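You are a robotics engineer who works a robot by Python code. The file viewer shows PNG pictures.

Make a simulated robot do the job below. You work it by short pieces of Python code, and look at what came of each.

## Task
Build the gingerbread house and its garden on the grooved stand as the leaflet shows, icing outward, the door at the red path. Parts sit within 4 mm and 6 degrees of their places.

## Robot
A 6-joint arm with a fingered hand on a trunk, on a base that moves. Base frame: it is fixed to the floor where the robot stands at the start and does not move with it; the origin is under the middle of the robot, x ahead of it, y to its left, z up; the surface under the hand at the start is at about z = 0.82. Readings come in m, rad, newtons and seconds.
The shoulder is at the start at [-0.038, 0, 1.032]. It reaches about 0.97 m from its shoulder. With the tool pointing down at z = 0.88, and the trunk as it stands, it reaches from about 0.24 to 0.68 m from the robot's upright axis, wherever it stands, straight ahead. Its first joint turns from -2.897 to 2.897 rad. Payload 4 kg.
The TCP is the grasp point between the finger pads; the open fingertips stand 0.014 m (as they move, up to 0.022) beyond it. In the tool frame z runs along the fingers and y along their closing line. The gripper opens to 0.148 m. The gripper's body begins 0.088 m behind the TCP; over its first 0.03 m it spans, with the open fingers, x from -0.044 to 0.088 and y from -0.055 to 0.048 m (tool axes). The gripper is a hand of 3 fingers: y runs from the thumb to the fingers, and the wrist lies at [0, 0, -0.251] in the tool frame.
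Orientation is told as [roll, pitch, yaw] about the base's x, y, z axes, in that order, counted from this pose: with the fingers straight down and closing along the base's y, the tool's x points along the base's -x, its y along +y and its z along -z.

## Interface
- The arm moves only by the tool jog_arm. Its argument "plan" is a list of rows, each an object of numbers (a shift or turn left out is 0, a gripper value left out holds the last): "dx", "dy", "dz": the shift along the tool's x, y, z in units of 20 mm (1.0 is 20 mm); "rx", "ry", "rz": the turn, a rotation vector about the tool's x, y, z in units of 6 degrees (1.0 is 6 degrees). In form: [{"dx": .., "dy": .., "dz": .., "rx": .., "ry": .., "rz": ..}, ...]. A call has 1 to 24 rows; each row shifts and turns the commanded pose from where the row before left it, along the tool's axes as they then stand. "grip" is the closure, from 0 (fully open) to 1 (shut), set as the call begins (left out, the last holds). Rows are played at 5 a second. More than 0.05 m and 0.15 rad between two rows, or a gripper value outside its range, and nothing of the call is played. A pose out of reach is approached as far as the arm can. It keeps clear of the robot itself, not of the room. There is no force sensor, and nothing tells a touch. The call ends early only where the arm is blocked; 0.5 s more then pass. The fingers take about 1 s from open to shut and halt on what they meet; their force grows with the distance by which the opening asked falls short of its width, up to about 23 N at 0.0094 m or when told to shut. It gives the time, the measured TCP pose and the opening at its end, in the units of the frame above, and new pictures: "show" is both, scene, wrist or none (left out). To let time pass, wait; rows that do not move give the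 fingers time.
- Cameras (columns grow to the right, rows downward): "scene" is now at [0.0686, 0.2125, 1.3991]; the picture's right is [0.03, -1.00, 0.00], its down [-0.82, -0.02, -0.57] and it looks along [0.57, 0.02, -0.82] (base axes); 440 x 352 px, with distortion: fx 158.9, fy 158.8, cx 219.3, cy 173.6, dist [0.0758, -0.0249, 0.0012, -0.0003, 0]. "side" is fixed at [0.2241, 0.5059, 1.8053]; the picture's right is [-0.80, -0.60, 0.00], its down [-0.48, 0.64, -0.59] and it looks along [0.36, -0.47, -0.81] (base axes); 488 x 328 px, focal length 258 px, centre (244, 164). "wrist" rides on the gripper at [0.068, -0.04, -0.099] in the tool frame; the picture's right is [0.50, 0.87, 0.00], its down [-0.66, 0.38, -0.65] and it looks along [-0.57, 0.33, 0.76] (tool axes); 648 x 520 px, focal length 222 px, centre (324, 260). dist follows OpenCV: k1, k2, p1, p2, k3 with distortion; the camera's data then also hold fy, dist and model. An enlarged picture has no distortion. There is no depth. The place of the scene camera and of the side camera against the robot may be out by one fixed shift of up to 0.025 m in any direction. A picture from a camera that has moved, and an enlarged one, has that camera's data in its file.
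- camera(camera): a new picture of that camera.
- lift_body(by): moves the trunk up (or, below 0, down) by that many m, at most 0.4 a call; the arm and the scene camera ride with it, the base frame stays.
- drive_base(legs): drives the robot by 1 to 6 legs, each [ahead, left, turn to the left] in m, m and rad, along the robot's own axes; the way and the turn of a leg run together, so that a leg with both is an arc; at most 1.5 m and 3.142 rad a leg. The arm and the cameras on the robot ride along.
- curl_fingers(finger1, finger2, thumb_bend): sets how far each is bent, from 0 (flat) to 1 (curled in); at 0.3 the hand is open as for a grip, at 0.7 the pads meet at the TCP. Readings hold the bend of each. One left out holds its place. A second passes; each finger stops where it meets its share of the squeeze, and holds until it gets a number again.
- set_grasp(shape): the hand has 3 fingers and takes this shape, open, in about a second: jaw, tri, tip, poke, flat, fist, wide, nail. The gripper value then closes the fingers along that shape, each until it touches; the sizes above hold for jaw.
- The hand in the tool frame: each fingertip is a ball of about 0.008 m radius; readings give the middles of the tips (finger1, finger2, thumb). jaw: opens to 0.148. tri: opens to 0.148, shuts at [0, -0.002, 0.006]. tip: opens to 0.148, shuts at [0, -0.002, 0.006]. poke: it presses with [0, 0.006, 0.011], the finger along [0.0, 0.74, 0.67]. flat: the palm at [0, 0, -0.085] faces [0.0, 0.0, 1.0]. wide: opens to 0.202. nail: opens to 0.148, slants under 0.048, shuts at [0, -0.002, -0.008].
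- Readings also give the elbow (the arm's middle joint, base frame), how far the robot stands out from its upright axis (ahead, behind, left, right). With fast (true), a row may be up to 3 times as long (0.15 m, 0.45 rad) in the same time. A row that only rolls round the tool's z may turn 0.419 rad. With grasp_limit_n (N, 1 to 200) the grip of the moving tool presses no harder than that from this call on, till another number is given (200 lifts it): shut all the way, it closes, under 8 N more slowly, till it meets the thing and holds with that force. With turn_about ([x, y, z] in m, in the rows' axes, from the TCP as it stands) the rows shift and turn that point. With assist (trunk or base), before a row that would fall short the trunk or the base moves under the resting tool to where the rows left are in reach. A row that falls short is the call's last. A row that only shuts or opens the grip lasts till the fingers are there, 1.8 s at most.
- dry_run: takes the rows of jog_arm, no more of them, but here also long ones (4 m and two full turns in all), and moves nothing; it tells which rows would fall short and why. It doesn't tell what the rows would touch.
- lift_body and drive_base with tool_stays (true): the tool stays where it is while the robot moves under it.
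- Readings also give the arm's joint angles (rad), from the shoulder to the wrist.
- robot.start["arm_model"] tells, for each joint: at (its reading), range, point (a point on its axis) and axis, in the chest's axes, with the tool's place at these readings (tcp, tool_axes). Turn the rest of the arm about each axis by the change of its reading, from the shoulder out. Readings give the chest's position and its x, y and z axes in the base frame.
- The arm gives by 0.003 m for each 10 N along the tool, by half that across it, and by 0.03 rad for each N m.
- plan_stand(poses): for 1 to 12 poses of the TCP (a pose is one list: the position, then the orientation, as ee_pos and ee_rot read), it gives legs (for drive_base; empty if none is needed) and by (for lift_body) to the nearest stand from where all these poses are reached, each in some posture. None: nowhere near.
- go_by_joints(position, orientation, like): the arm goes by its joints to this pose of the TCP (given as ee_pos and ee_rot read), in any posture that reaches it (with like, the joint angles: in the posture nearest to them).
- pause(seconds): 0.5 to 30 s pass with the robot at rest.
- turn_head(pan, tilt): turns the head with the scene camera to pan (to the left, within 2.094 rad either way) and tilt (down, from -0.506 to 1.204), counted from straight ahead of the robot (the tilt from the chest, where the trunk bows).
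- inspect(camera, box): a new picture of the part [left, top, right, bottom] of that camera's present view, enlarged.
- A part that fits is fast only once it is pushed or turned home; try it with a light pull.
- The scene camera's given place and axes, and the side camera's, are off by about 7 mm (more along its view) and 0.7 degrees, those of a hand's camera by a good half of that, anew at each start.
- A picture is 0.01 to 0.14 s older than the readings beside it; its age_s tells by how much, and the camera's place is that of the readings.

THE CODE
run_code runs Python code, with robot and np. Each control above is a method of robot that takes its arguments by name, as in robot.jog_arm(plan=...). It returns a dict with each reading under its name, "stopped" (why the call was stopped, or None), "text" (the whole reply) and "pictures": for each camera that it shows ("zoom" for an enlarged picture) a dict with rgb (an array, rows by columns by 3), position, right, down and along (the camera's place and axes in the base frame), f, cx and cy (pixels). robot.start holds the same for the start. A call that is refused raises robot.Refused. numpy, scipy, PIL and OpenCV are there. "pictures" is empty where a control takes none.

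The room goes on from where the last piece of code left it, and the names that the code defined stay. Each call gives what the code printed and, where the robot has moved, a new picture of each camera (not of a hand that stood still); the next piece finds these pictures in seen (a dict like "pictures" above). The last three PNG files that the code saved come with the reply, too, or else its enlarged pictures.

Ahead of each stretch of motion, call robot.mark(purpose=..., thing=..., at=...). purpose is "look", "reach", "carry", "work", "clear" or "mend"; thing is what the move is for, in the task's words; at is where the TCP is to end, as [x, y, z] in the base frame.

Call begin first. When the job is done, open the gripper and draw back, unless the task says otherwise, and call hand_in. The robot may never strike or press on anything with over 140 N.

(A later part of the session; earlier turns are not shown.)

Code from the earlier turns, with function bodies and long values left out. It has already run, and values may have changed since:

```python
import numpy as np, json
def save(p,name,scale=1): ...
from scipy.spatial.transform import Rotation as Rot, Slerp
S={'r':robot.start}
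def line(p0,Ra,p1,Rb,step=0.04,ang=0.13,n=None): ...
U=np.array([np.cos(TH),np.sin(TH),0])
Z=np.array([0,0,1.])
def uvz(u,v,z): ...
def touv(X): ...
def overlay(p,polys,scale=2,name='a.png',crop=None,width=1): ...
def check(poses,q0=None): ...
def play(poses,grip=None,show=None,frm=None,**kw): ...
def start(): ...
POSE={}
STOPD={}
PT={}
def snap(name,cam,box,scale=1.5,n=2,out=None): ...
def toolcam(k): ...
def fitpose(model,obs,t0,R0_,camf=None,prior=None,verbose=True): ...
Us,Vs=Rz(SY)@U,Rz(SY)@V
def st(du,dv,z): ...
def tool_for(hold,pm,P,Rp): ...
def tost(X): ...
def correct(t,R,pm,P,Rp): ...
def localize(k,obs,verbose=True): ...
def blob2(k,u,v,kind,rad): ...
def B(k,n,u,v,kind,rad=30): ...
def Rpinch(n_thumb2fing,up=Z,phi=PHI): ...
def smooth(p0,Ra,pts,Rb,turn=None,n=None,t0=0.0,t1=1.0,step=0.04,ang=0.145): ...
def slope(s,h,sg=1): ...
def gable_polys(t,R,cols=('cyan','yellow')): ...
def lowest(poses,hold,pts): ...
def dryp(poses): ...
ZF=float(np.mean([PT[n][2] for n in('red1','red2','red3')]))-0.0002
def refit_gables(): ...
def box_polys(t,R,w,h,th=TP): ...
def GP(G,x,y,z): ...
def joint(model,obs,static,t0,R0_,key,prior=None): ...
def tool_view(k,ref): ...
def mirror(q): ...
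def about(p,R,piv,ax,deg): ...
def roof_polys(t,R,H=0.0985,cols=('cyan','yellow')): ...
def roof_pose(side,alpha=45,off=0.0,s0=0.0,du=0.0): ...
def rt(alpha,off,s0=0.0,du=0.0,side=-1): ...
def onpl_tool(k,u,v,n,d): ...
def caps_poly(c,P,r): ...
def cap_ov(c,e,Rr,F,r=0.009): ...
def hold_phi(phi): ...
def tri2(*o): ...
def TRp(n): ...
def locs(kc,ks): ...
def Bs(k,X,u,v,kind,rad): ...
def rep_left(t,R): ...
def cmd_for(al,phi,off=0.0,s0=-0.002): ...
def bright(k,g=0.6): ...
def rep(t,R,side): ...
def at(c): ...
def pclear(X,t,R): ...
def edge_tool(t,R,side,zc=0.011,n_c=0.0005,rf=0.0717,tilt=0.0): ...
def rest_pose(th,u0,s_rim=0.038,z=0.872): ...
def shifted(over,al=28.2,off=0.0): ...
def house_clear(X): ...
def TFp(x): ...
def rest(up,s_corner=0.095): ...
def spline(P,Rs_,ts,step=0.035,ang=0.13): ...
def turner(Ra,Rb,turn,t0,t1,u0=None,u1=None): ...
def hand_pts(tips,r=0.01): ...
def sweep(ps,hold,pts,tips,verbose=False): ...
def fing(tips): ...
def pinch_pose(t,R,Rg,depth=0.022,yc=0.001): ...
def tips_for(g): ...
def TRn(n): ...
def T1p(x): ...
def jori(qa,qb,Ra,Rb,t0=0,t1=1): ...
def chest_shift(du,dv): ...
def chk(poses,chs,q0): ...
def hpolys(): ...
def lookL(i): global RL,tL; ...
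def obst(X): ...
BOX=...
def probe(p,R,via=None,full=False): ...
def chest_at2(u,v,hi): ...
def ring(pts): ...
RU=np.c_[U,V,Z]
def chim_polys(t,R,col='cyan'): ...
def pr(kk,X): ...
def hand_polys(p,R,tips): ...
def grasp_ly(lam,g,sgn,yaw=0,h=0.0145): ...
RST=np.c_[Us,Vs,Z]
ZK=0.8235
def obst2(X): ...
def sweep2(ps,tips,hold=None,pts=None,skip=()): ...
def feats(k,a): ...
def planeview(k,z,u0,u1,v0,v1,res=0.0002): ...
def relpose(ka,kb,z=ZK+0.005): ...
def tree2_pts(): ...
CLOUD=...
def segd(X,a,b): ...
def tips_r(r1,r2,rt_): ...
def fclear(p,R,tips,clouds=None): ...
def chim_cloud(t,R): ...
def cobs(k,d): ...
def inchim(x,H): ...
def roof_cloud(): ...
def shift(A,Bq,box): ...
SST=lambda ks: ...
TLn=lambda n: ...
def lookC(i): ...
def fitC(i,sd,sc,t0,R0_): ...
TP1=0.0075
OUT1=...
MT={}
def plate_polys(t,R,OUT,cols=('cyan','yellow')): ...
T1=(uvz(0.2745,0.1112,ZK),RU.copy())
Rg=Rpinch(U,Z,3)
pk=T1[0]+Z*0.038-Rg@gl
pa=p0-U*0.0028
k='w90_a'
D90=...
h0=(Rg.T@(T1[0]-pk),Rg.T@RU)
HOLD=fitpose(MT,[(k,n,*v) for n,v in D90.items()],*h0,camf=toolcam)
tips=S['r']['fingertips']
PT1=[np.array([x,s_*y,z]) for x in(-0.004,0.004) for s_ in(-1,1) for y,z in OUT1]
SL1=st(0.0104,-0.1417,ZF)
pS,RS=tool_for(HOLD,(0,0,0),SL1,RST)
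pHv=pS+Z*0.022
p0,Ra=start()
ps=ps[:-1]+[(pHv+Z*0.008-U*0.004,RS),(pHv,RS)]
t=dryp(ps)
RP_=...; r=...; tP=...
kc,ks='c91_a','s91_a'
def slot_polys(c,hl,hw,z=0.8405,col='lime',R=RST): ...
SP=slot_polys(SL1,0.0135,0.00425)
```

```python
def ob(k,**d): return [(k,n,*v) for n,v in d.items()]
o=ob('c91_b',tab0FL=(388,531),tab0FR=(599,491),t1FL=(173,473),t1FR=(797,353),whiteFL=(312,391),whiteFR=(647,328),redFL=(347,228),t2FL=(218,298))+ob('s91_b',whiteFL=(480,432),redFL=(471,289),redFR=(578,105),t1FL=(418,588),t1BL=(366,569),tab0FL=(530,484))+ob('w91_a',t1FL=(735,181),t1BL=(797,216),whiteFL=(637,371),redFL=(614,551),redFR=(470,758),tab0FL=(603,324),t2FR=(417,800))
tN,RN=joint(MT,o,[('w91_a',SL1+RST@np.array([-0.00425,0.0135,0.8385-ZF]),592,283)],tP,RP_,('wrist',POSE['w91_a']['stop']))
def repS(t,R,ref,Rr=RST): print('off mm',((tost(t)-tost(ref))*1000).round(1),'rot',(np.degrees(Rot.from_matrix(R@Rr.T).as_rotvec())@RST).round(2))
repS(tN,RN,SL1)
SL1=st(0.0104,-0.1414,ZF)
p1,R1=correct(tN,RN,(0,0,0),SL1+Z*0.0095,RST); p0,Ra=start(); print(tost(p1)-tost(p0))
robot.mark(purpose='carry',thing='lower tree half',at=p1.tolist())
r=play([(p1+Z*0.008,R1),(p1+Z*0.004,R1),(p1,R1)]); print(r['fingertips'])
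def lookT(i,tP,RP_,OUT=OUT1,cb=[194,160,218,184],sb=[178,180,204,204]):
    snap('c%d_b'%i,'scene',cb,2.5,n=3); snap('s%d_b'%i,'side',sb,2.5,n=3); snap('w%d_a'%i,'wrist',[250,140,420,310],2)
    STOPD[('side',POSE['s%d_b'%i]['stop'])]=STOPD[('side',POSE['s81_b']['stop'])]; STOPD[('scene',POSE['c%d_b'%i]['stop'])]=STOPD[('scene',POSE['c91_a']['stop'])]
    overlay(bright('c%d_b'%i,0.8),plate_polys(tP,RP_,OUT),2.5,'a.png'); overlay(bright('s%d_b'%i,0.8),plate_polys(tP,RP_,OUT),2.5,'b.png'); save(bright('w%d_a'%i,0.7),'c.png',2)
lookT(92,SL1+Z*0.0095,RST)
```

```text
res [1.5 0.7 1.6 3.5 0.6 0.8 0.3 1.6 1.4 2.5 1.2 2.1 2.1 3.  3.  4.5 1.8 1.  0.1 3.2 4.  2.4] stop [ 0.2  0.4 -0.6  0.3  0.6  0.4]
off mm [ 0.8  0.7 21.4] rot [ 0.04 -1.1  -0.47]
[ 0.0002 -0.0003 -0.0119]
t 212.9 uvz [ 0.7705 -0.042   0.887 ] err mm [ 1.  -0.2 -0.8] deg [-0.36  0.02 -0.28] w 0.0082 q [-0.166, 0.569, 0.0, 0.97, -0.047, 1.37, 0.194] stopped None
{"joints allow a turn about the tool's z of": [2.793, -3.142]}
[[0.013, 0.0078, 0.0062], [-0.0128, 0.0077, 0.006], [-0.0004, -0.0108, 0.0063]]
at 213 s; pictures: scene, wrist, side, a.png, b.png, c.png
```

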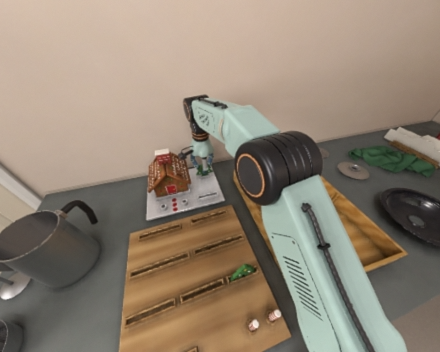

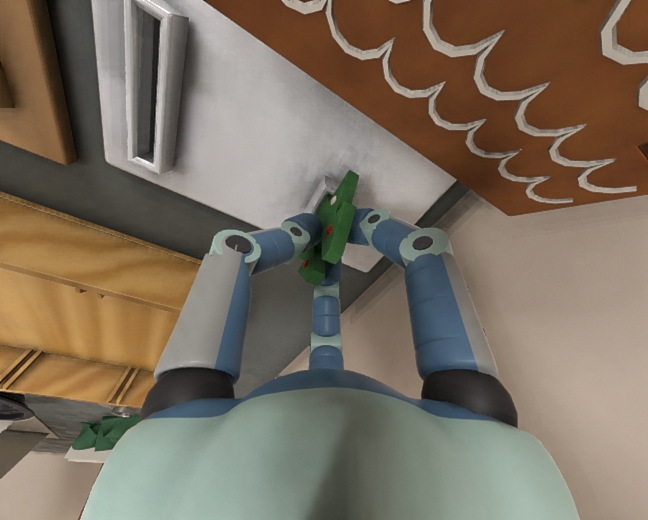

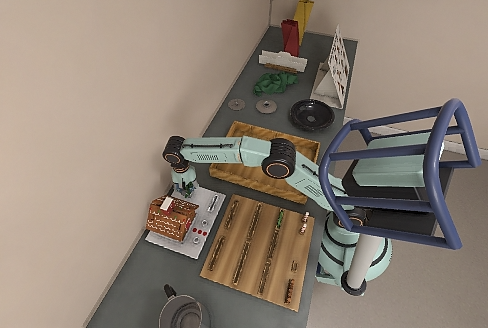

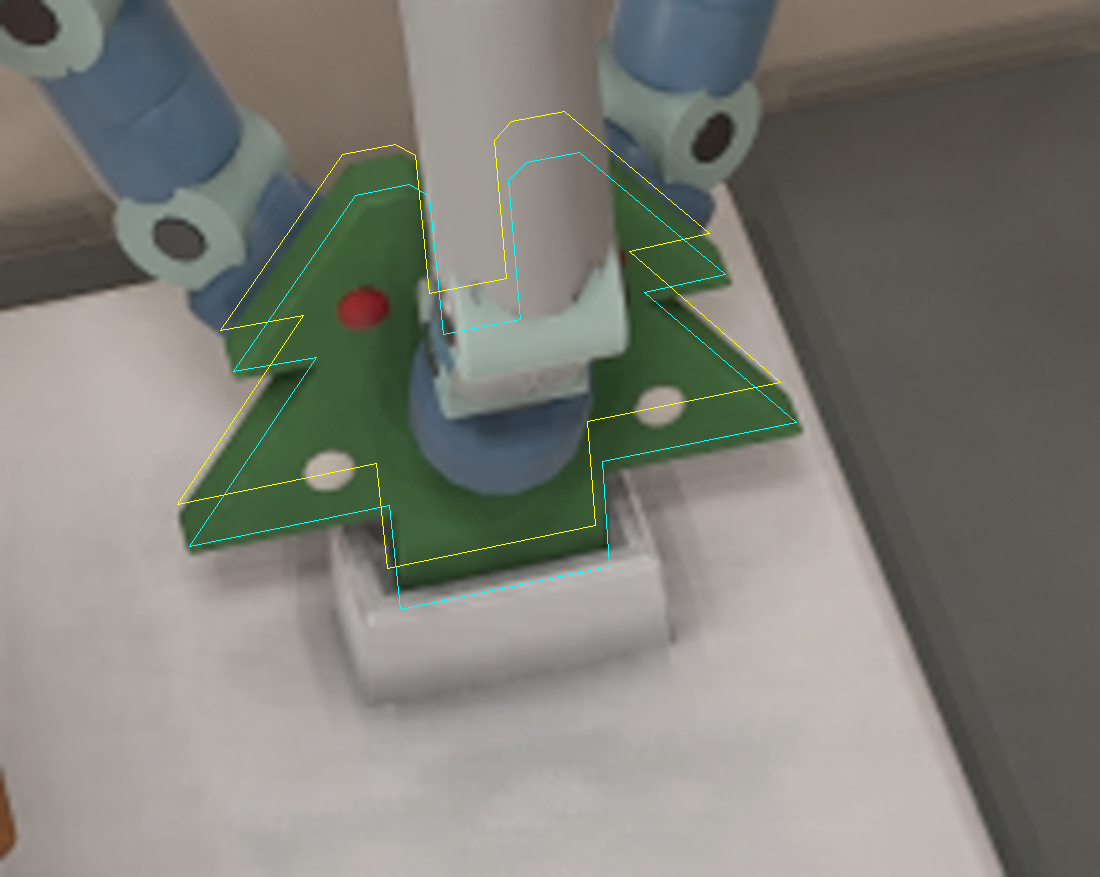

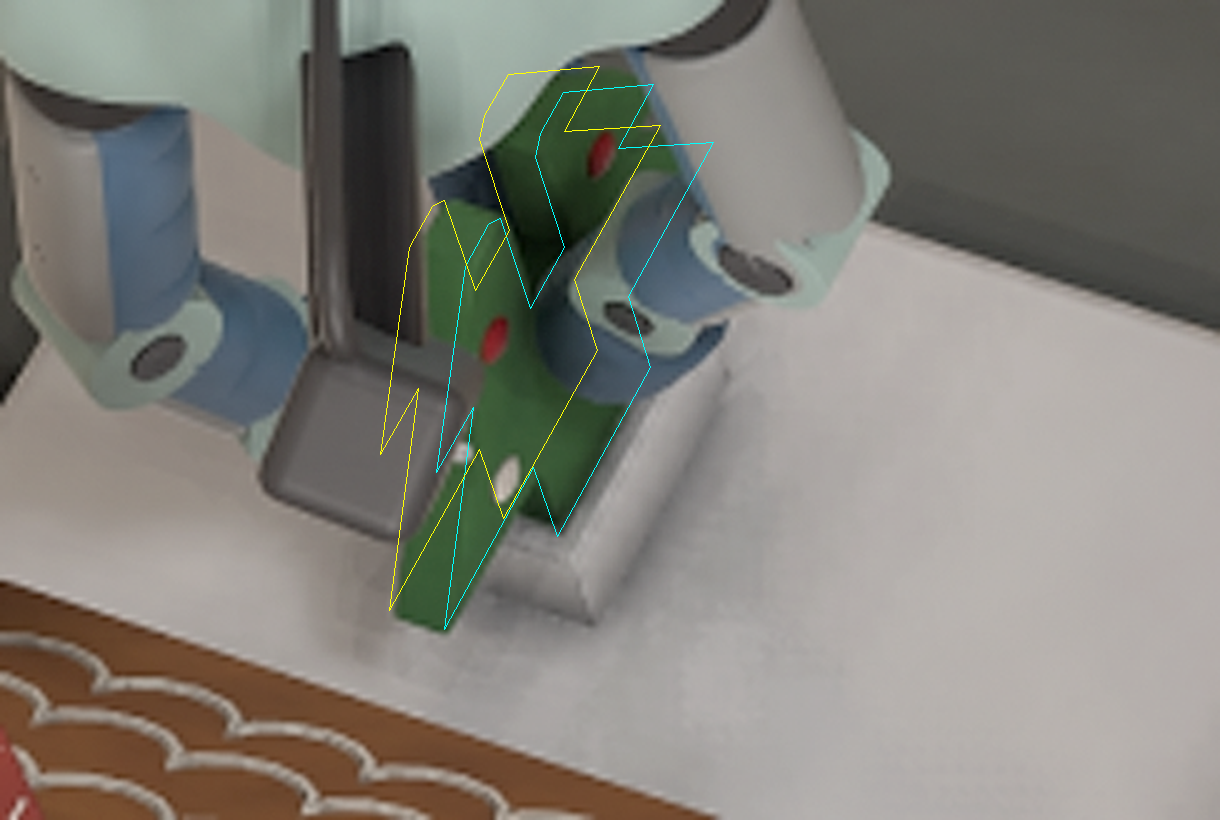

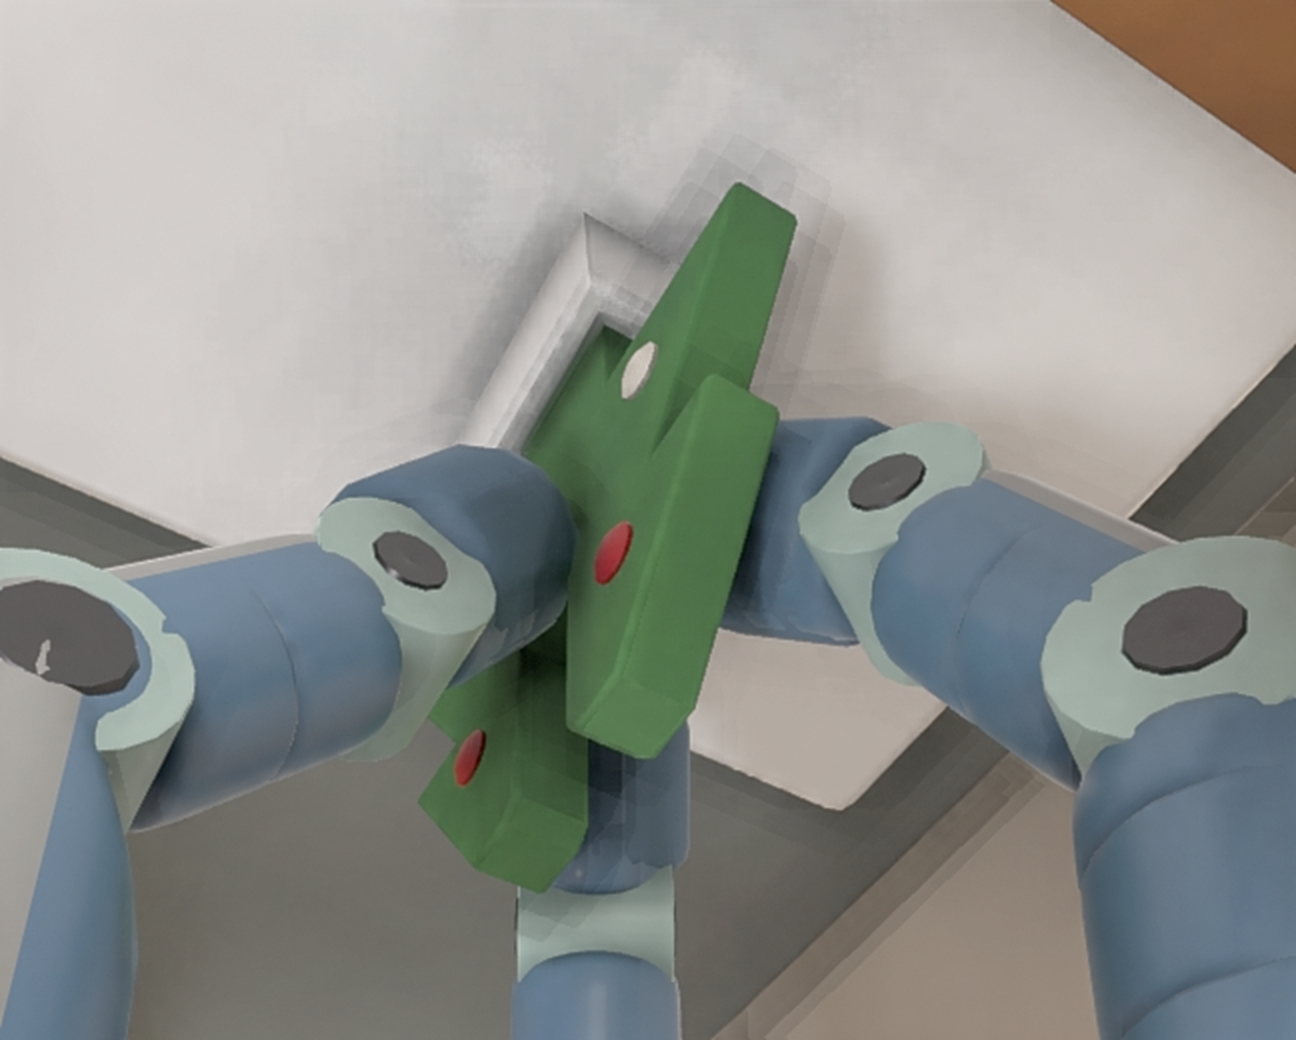

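```python
p0,Ra=start(); p1=p0-Z*0.0095+Us*0.0003+Vs*0.0002
robot.mark(purpose='carry',thing='lower tree half',at=p1.tolist())
r=play(line(p0,Ra,p1,Ra,n=3)); print(r['fingertips'])
lookT(93,SL1,RST)
```

```text
t 213.8 uvz [ 0.7695 -0.0411  0.8797] err mm [-0.4  0.5  1.4] deg [-0.37 -0.09 -0.28] w 0.0082 q [-0.166, 0.572, 0.0, 0.99, -0.047, 1.347, 0.195] stopped None
{"joints allow a turn about the tool's z of": [2.793, -3.142]}
[[0.013, 0.0078, 0.0062], [-0.0128, 0.0077, 0.006], [-0.0004, -0.0108, 0.0063]]
at 214 s; pictures: scene, wrist, side, a.png, b.png, c.png
```

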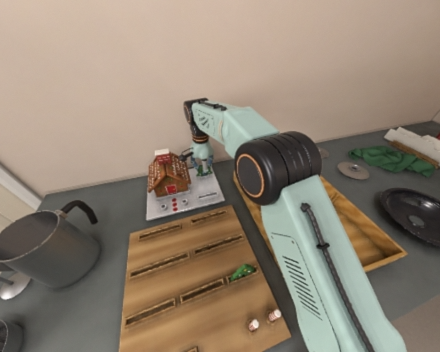

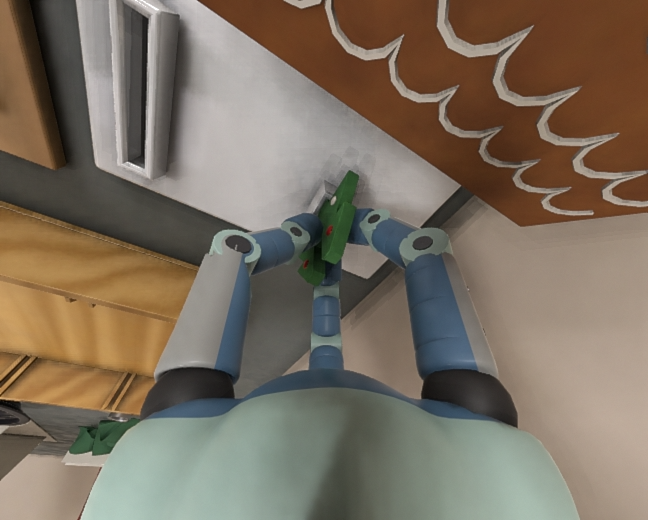

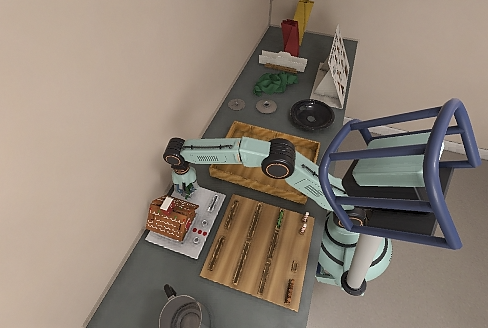

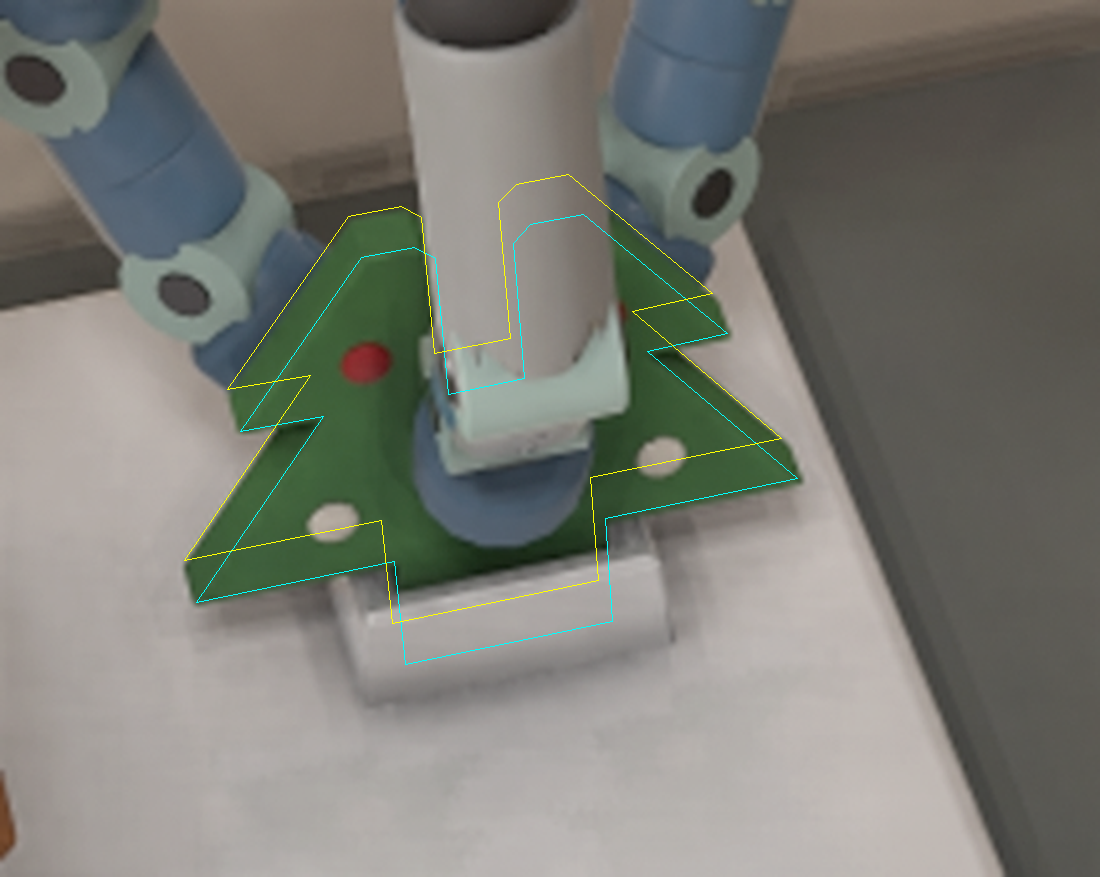

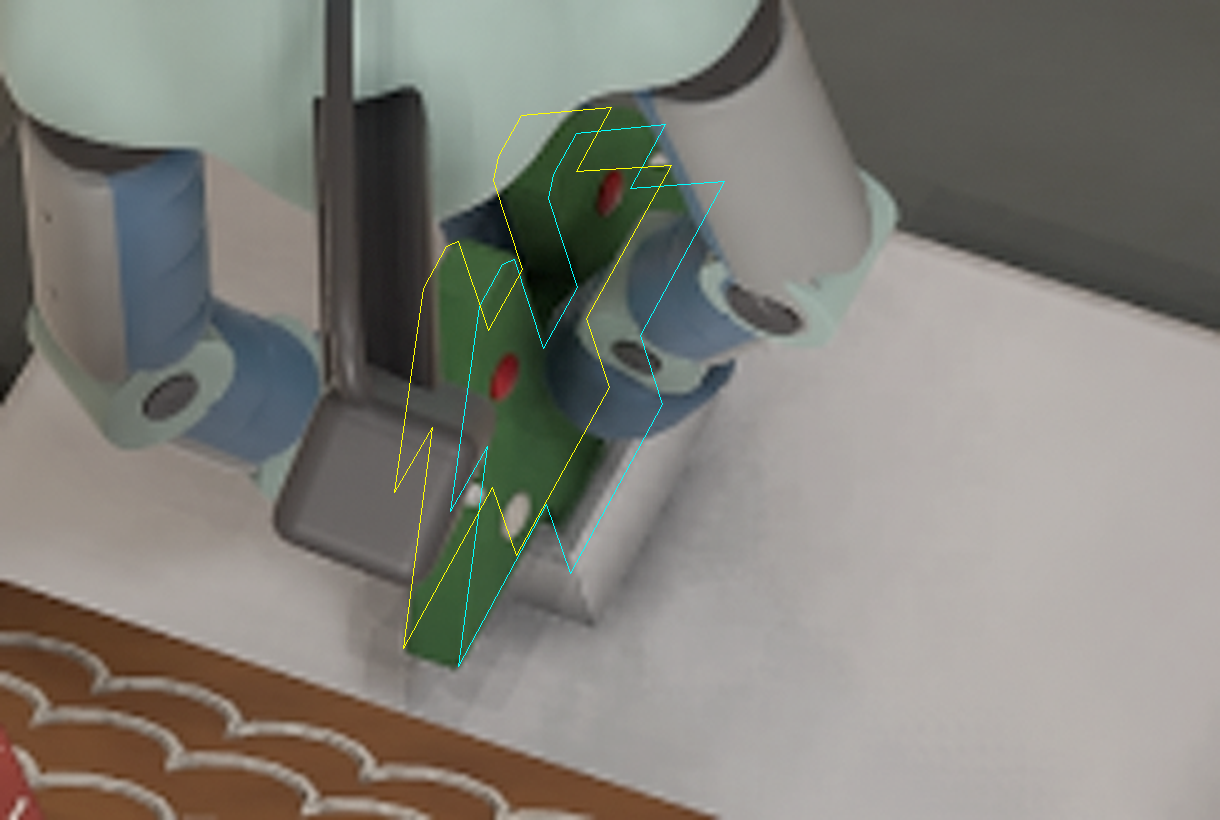

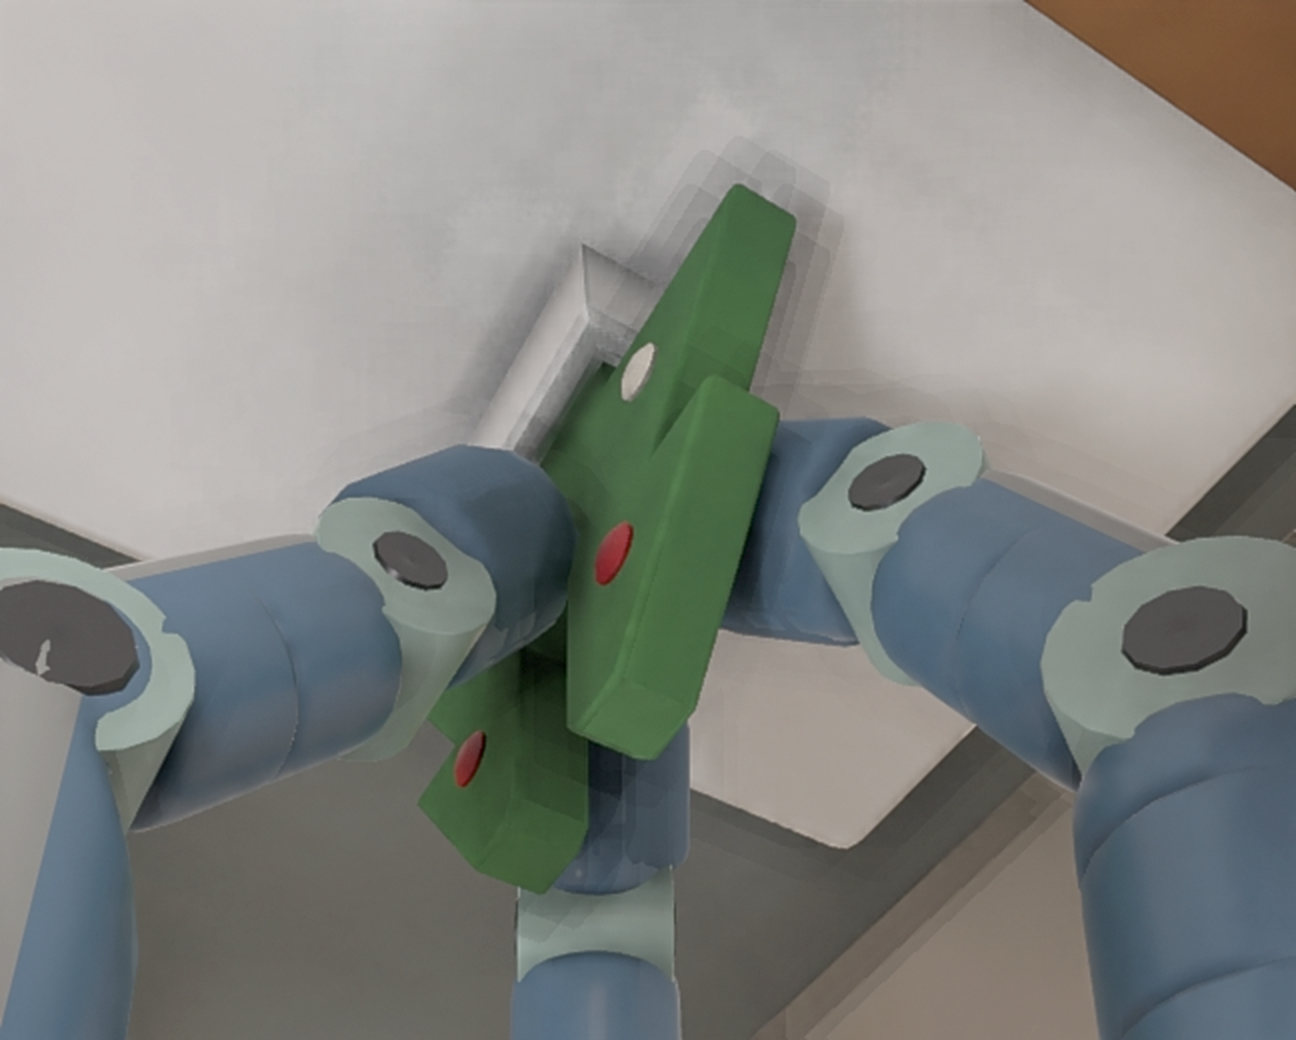

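```python
p0,Ra=start(); p0=p0+Z*0.0
robot.mark(purpose='clear',thing='lower tree half',at=(p0+Z*0.045).tolist())
r=play([(p0,Ra)],grip=0.77); print(r['fingertips'])
OUT2=[(0.0046,0.0275),(0.0046,0.002),(0.0066,0),(0.036,0),(0.021,0.027),(0.028,0.0275),(0.013,0.051),(0.020,0.0515),(0.0035,0.0795)]
T2_=(uvz(0.369,-0.0515,ZK),RU.copy())
Rg=Rpinch(U,Z,4.5); gl=np.array([0,-0.002,0.0125]); pk=T2_[0]+Z*0.054-Rg@gl; pHv=pk+Z*0.045+U*0.003
pa=p0+Us*0.004
ps=[(pa+Z*0.003,Ra),(pa+Z*0.018,Ra),(pa+Z*0.038,Ra)]+spline([pa+Z*0.038,pa+Z*0.068-U*0.04,uvz(0.55,-0.05,0.962),pHv+Z*0.018+U*0.03,pHv],turner(Ra,Rg,0,0.1,0.8),None,step=0.045)
ps=ps[:-1]+[(pHv+Z*0.008+U*0.006,Rg),(pHv,Rg)]
BOX['tree1']=(tuple(touv(SL1+Z*0.033)),(0.0045,0.037,0.033))
print(len(ps),check(ps+[(pk,Rg)]),sweep2(ps[2:],tips_for(0.77))); t=dryp(ps+[(pk,Rg)]); print(t)
lookT(94,SL1,RST)
```

```text
t 215.0 uvz [ 0.769  -0.0412  0.8782] err mm [-0.9  0.4 -0.1] deg [-0.3   0.08 -0.11] w 0.0356 q [-0.166, 0.572, 0.0, 0.991, -0.047, 1.346, 0.195] stopped None
{"joints allow a turn about the tool's z of": [2.793, -3.142]}
[[0.0215, 0.0128, 0.0063], [-0.0223, 0.0134, 0.006], [-0.0002, -0.0255, 0.0062]]
14 {'err': 0.0, 'qmin': array([-0.48, -0.57,  0.  ,  0.86, -0.17,  0.93,  0.18]), 'qmax': array([-0.16,  0.59,  0.  ,  2.46, -0.04,  1.46,  0.54]), 'qend': array([-0.46, -0.52,  0.  ,  2.46, -0.17,  0.93,  0.54])} {'house': 26.9, 'wall': 45.2, 'tree2': 16.4, 'chimney': 27.7, 'tree1': 10.7}
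every row is in reach
at 215 s; pictures: scene, wrist, side, a.png, b.png, c.png
```

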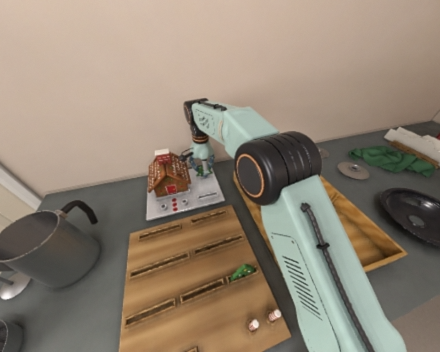

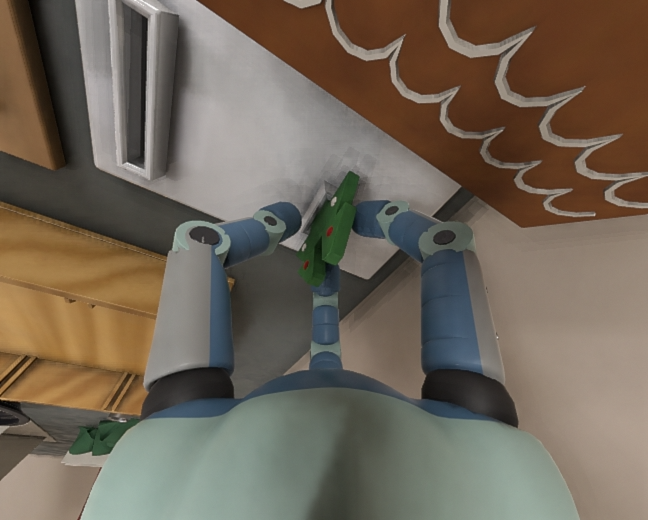

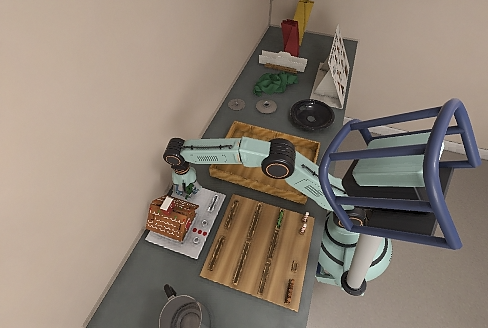

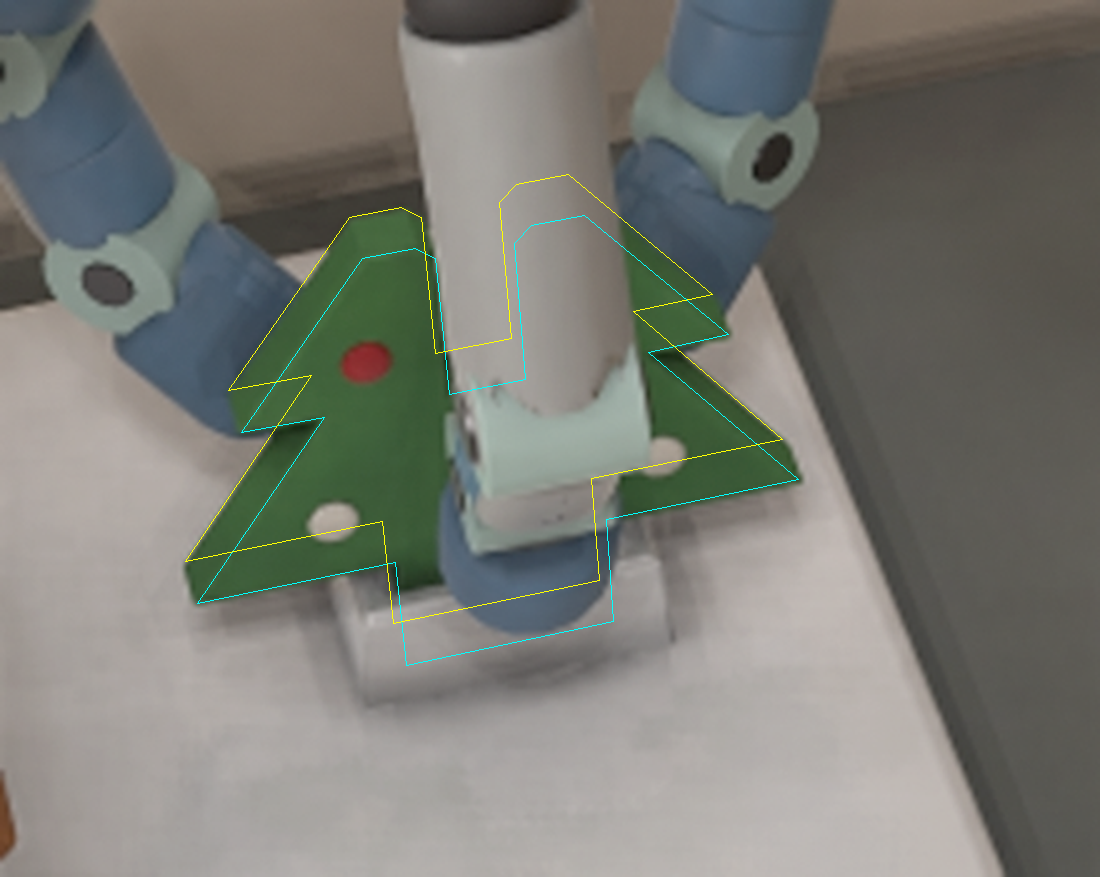

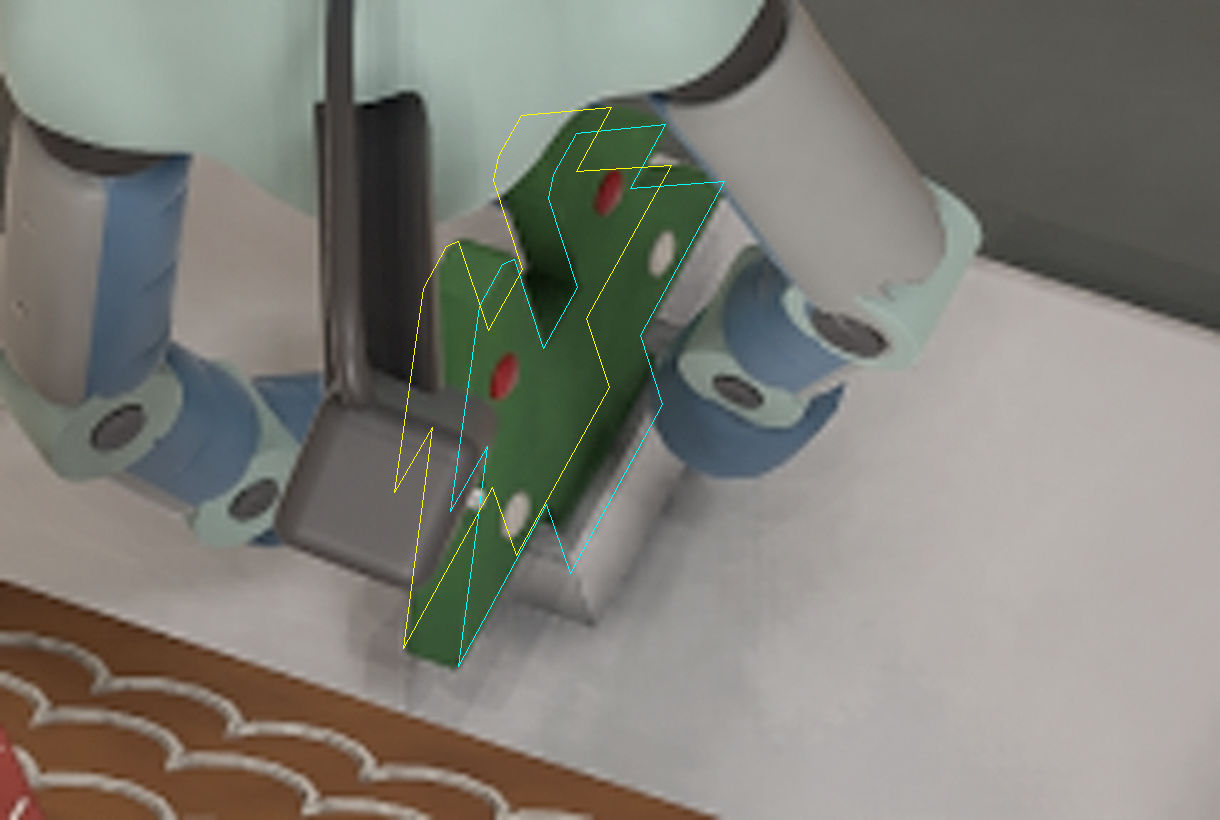

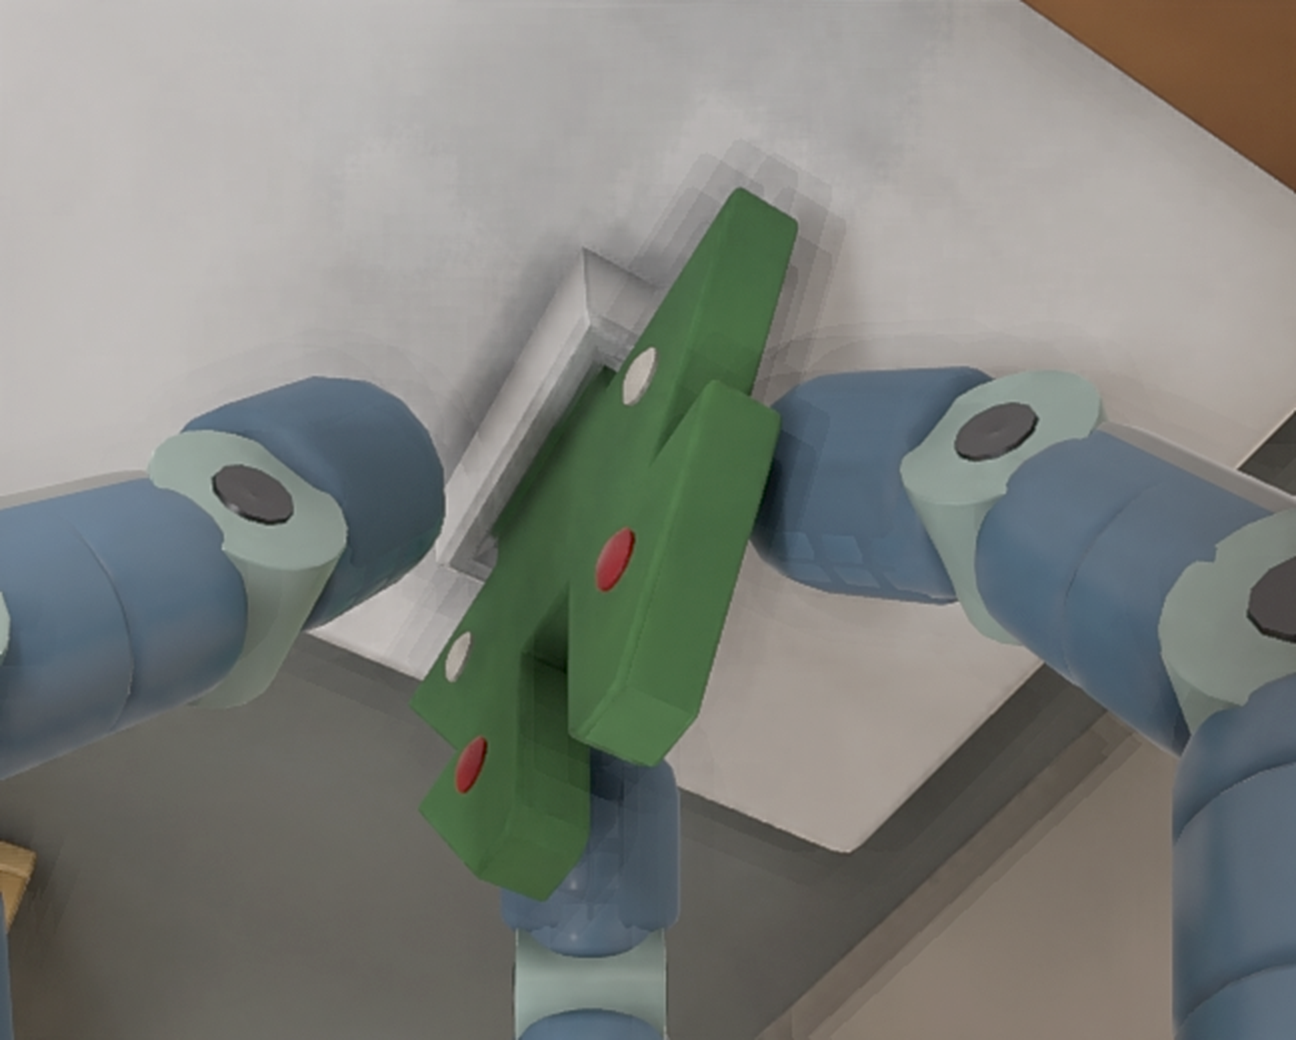

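```python
import inspect as _i
print(len(ps), np.round(touv(ps[-1][0]),4), np.round(touv(pHv),4), np.round(touv(pk),4))
for p,R in ps: print(np.round(touv(p),3), end=' ')
print()
```

```text
14 [ 0.373  -0.0515  0.9351] [ 0.373  -0.0515  0.9351] [ 0.37   -0.0515  0.8901]
[ 0.774 -0.042  0.881] [ 0.774 -0.042  0.896] [ 0.774 -0.042  0.916] [ 0.741 -0.042  0.942] [ 0.702 -0.043  0.959] [ 0.661 -0.045  0.964] [ 0.619 -0.047  0.964] [ 0.577 -0.049  0.962] [ 0.535 -0.05   0.962] [ 0.493 -0.051  0.965] [ 0.45  -0.052  0.965] [ 0.41  -0.052  0.956] [ 0.379 -0.051  0.943] [ 0.373 -0.051  0.935] 
at 215 s; pictures: none, as the robot has not moved
```

```python
robot.mark(purpose='clear',thing='lower tree half',at=list(ps[2][0]))
play(ps[:3])
robot.mark(purpose='reach',thing='upper tree half',at=list(ps[-1][0]))
play(ps[3:])
snap('w95_a','wrist',[220,110,460,350],2); save(bright('w95_a',0.7),'c.png',2)
overlay(bright('w95_a',0.7),plate_polys(T2_[0],T2_[1],OUT2),2,'b.png')
snap('c95_a','scene',[140,135,230,225],2,out='a')
```

```text
t 216.0 uvz [ 0.7745 -0.0398  0.9149] err mm [ 0.6  1.9 -1.4] deg [-0.31 -0.04 -0.11] w 0.0353 q [-0.169, 0.586, 0.0, 0.857, -0.047, 1.466, 0.19] stopped None
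{"joints allow a turn about the tool's z of": [2.793, -3.142]}
t 218.7 uvz [ 0.3737 -0.0513  0.9349] err mm [ 0.7  0.2 -0.2] deg [-0.29  0.15 -0.31] w 0.0353 q [-0.489, -0.562, 0.0, 2.358, -0.164, 1.084, 0.546] stopped None
{"joints allow a turn about the tool's z of": [2.443, -3.491]}
at 219 s; pictures: scene, wrist, side, c.png, b.png, a.png
```

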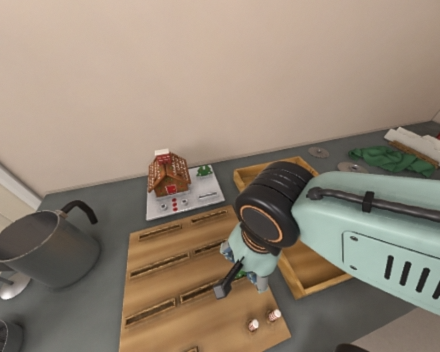

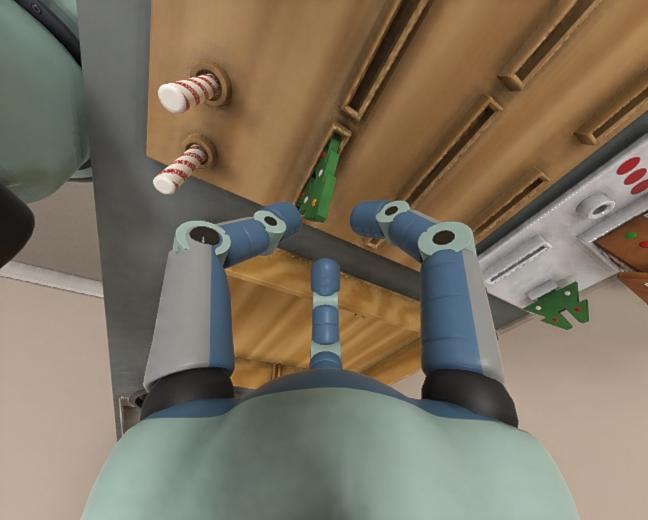

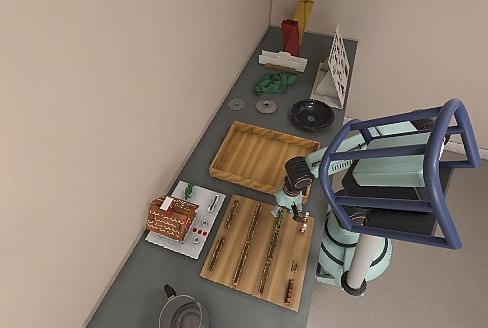

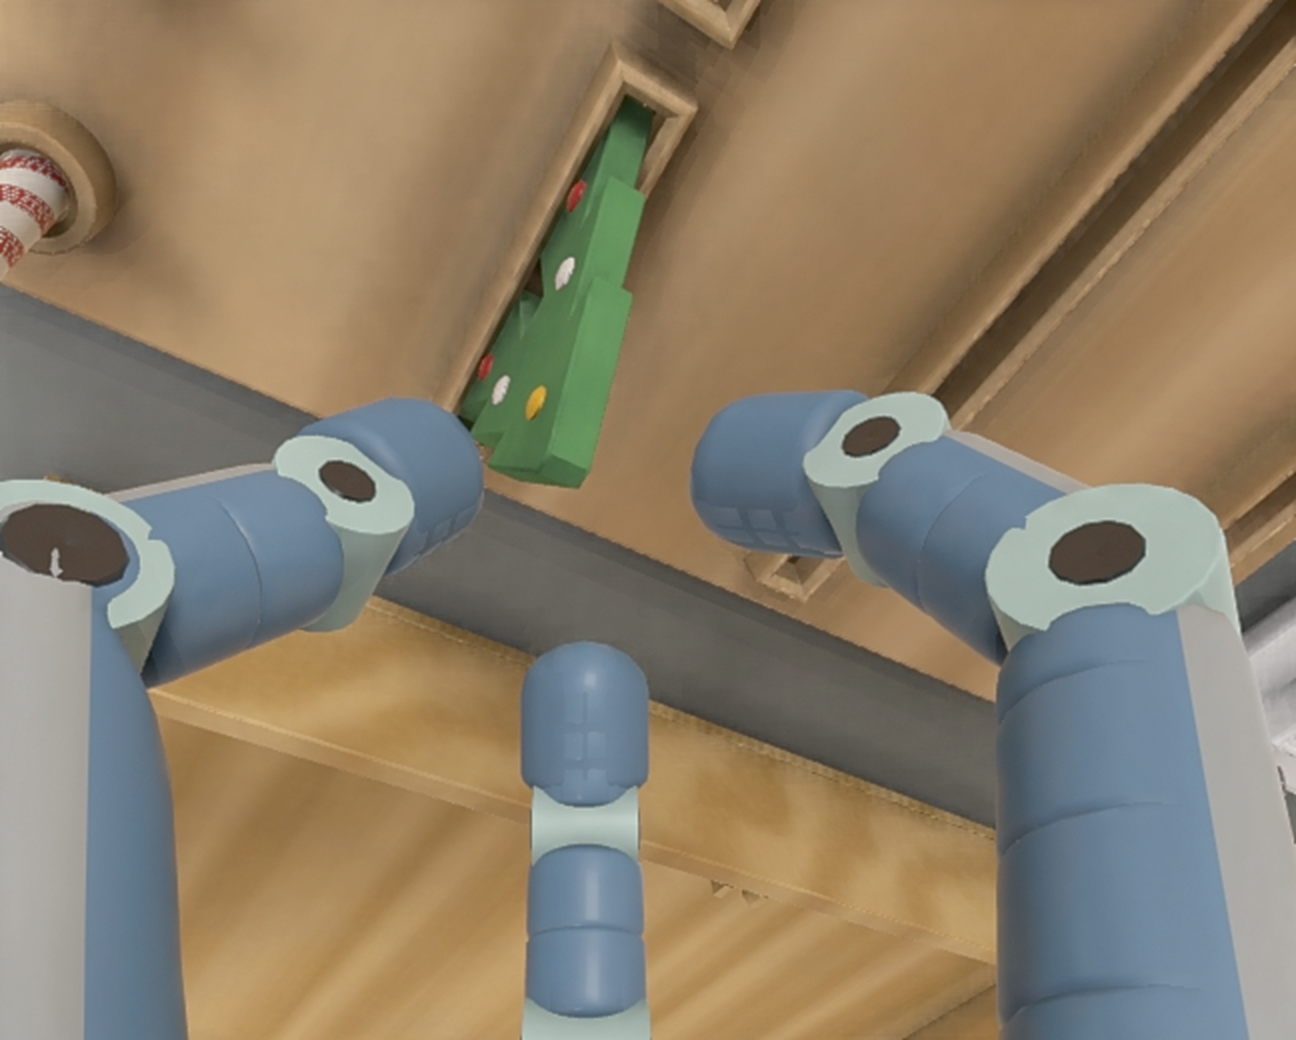

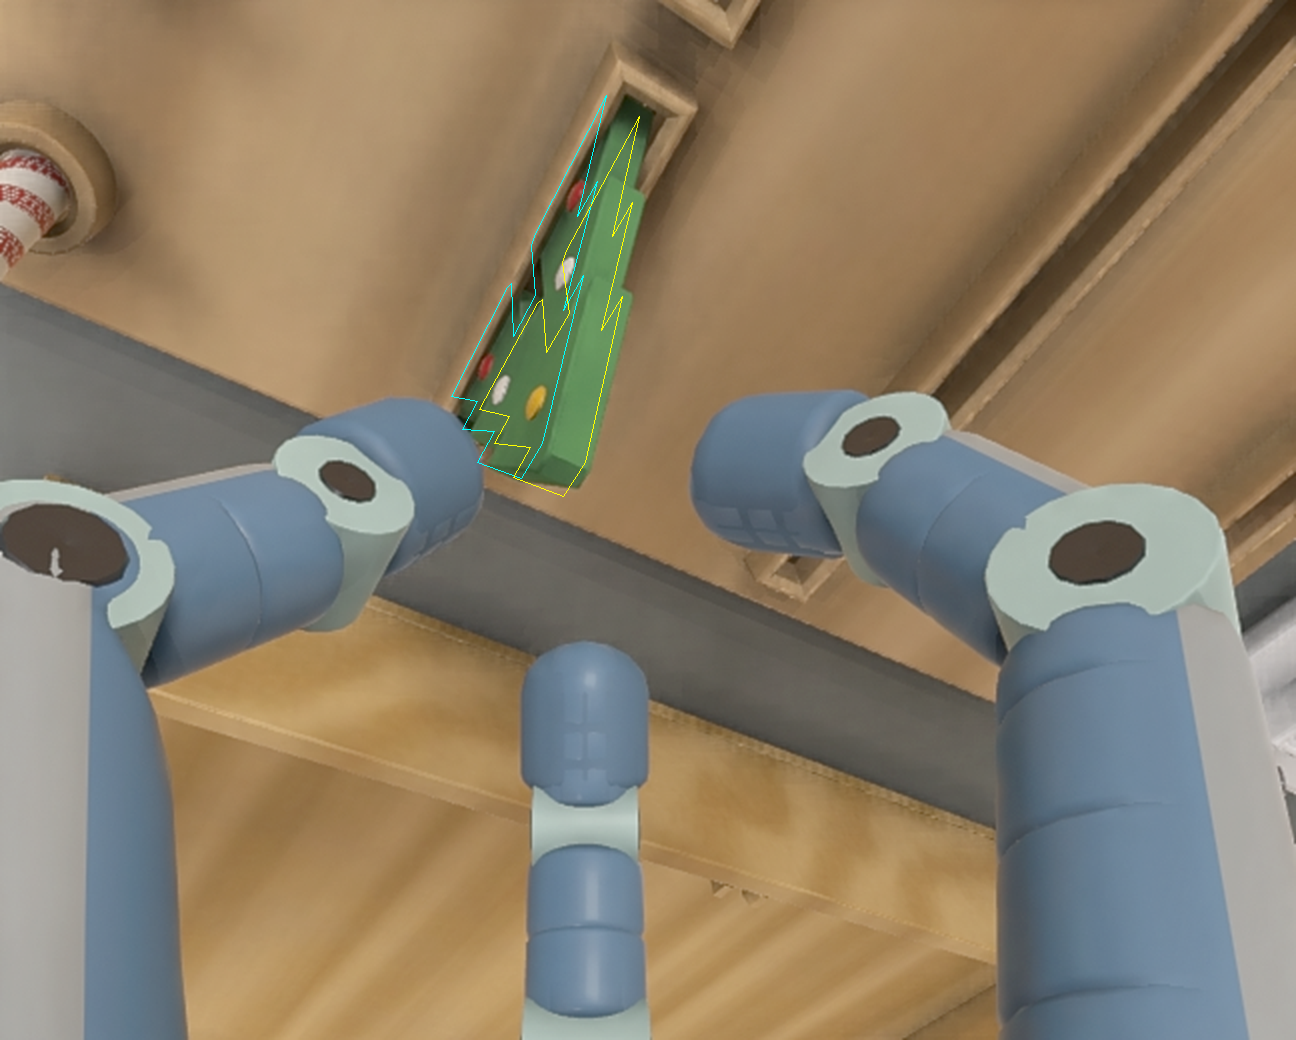

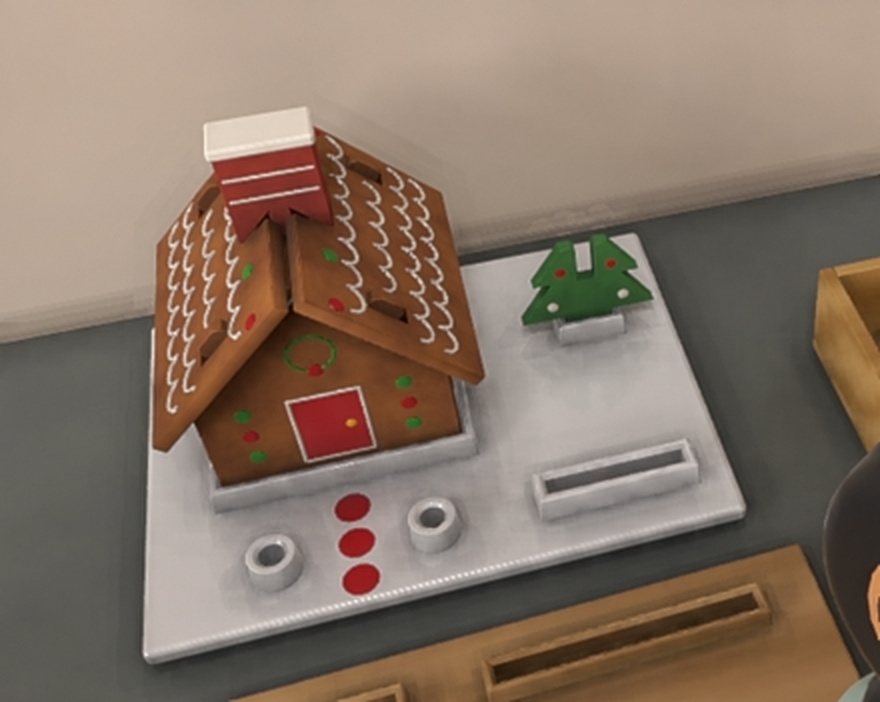

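```python
print(OUT2,TP1)
xf=-TP1/2-0.0004
M2={'y':np.array([xf,0,0.060]),'wL':np.array([xf,0.0128,0.0345]),'wR':np.array([xf,-0.0128,0.0345]),'rL':np.array([xf,0.019,0.0126]),'rR':np.array([xf,-0.019,0.0126])}
o=ob('w95_a',y=(536,402),wL=(565,271),wR=(501,390),rL=(576,195),rR=(486,367))
t,R=fitpose(M2,o,T2_[0],T2_[1],prior=[.002,.002,.0002,.002,.03,.02])
print(touv(t),touv(np.degrees(Rot.from_matrix(R@RU.T).as_rotvec())), touv(t+R@np.array([0,0,0.054])))
overlay(bright('w95_a',0.7),plate_polys(t,R,OUT2),2,'b.png')
T2b=(t,R)
print(S.keys())
```

```text
[(0.0046, 0.0275), (0.0046, 0.002), (0.0066, 0), (0.036, 0), (0.021, 0.027), (0.028, 0.0275), (0.013, 0.051), (0.02, 0.0515), (0.0035, 0.0795)] 0.0075
res [0.8, 1.4, 1.0, 2.8, 2.7]
sd [0.53 0.26 0.2  0.11 0.67 0.71]
[ 0.3704 -0.051   0.8236] [0.1122 0.3485 0.0705] [ 0.3707 -0.0511  0.8776]
dict_keys(['r'])
at 219 s; pictures: b.png
```

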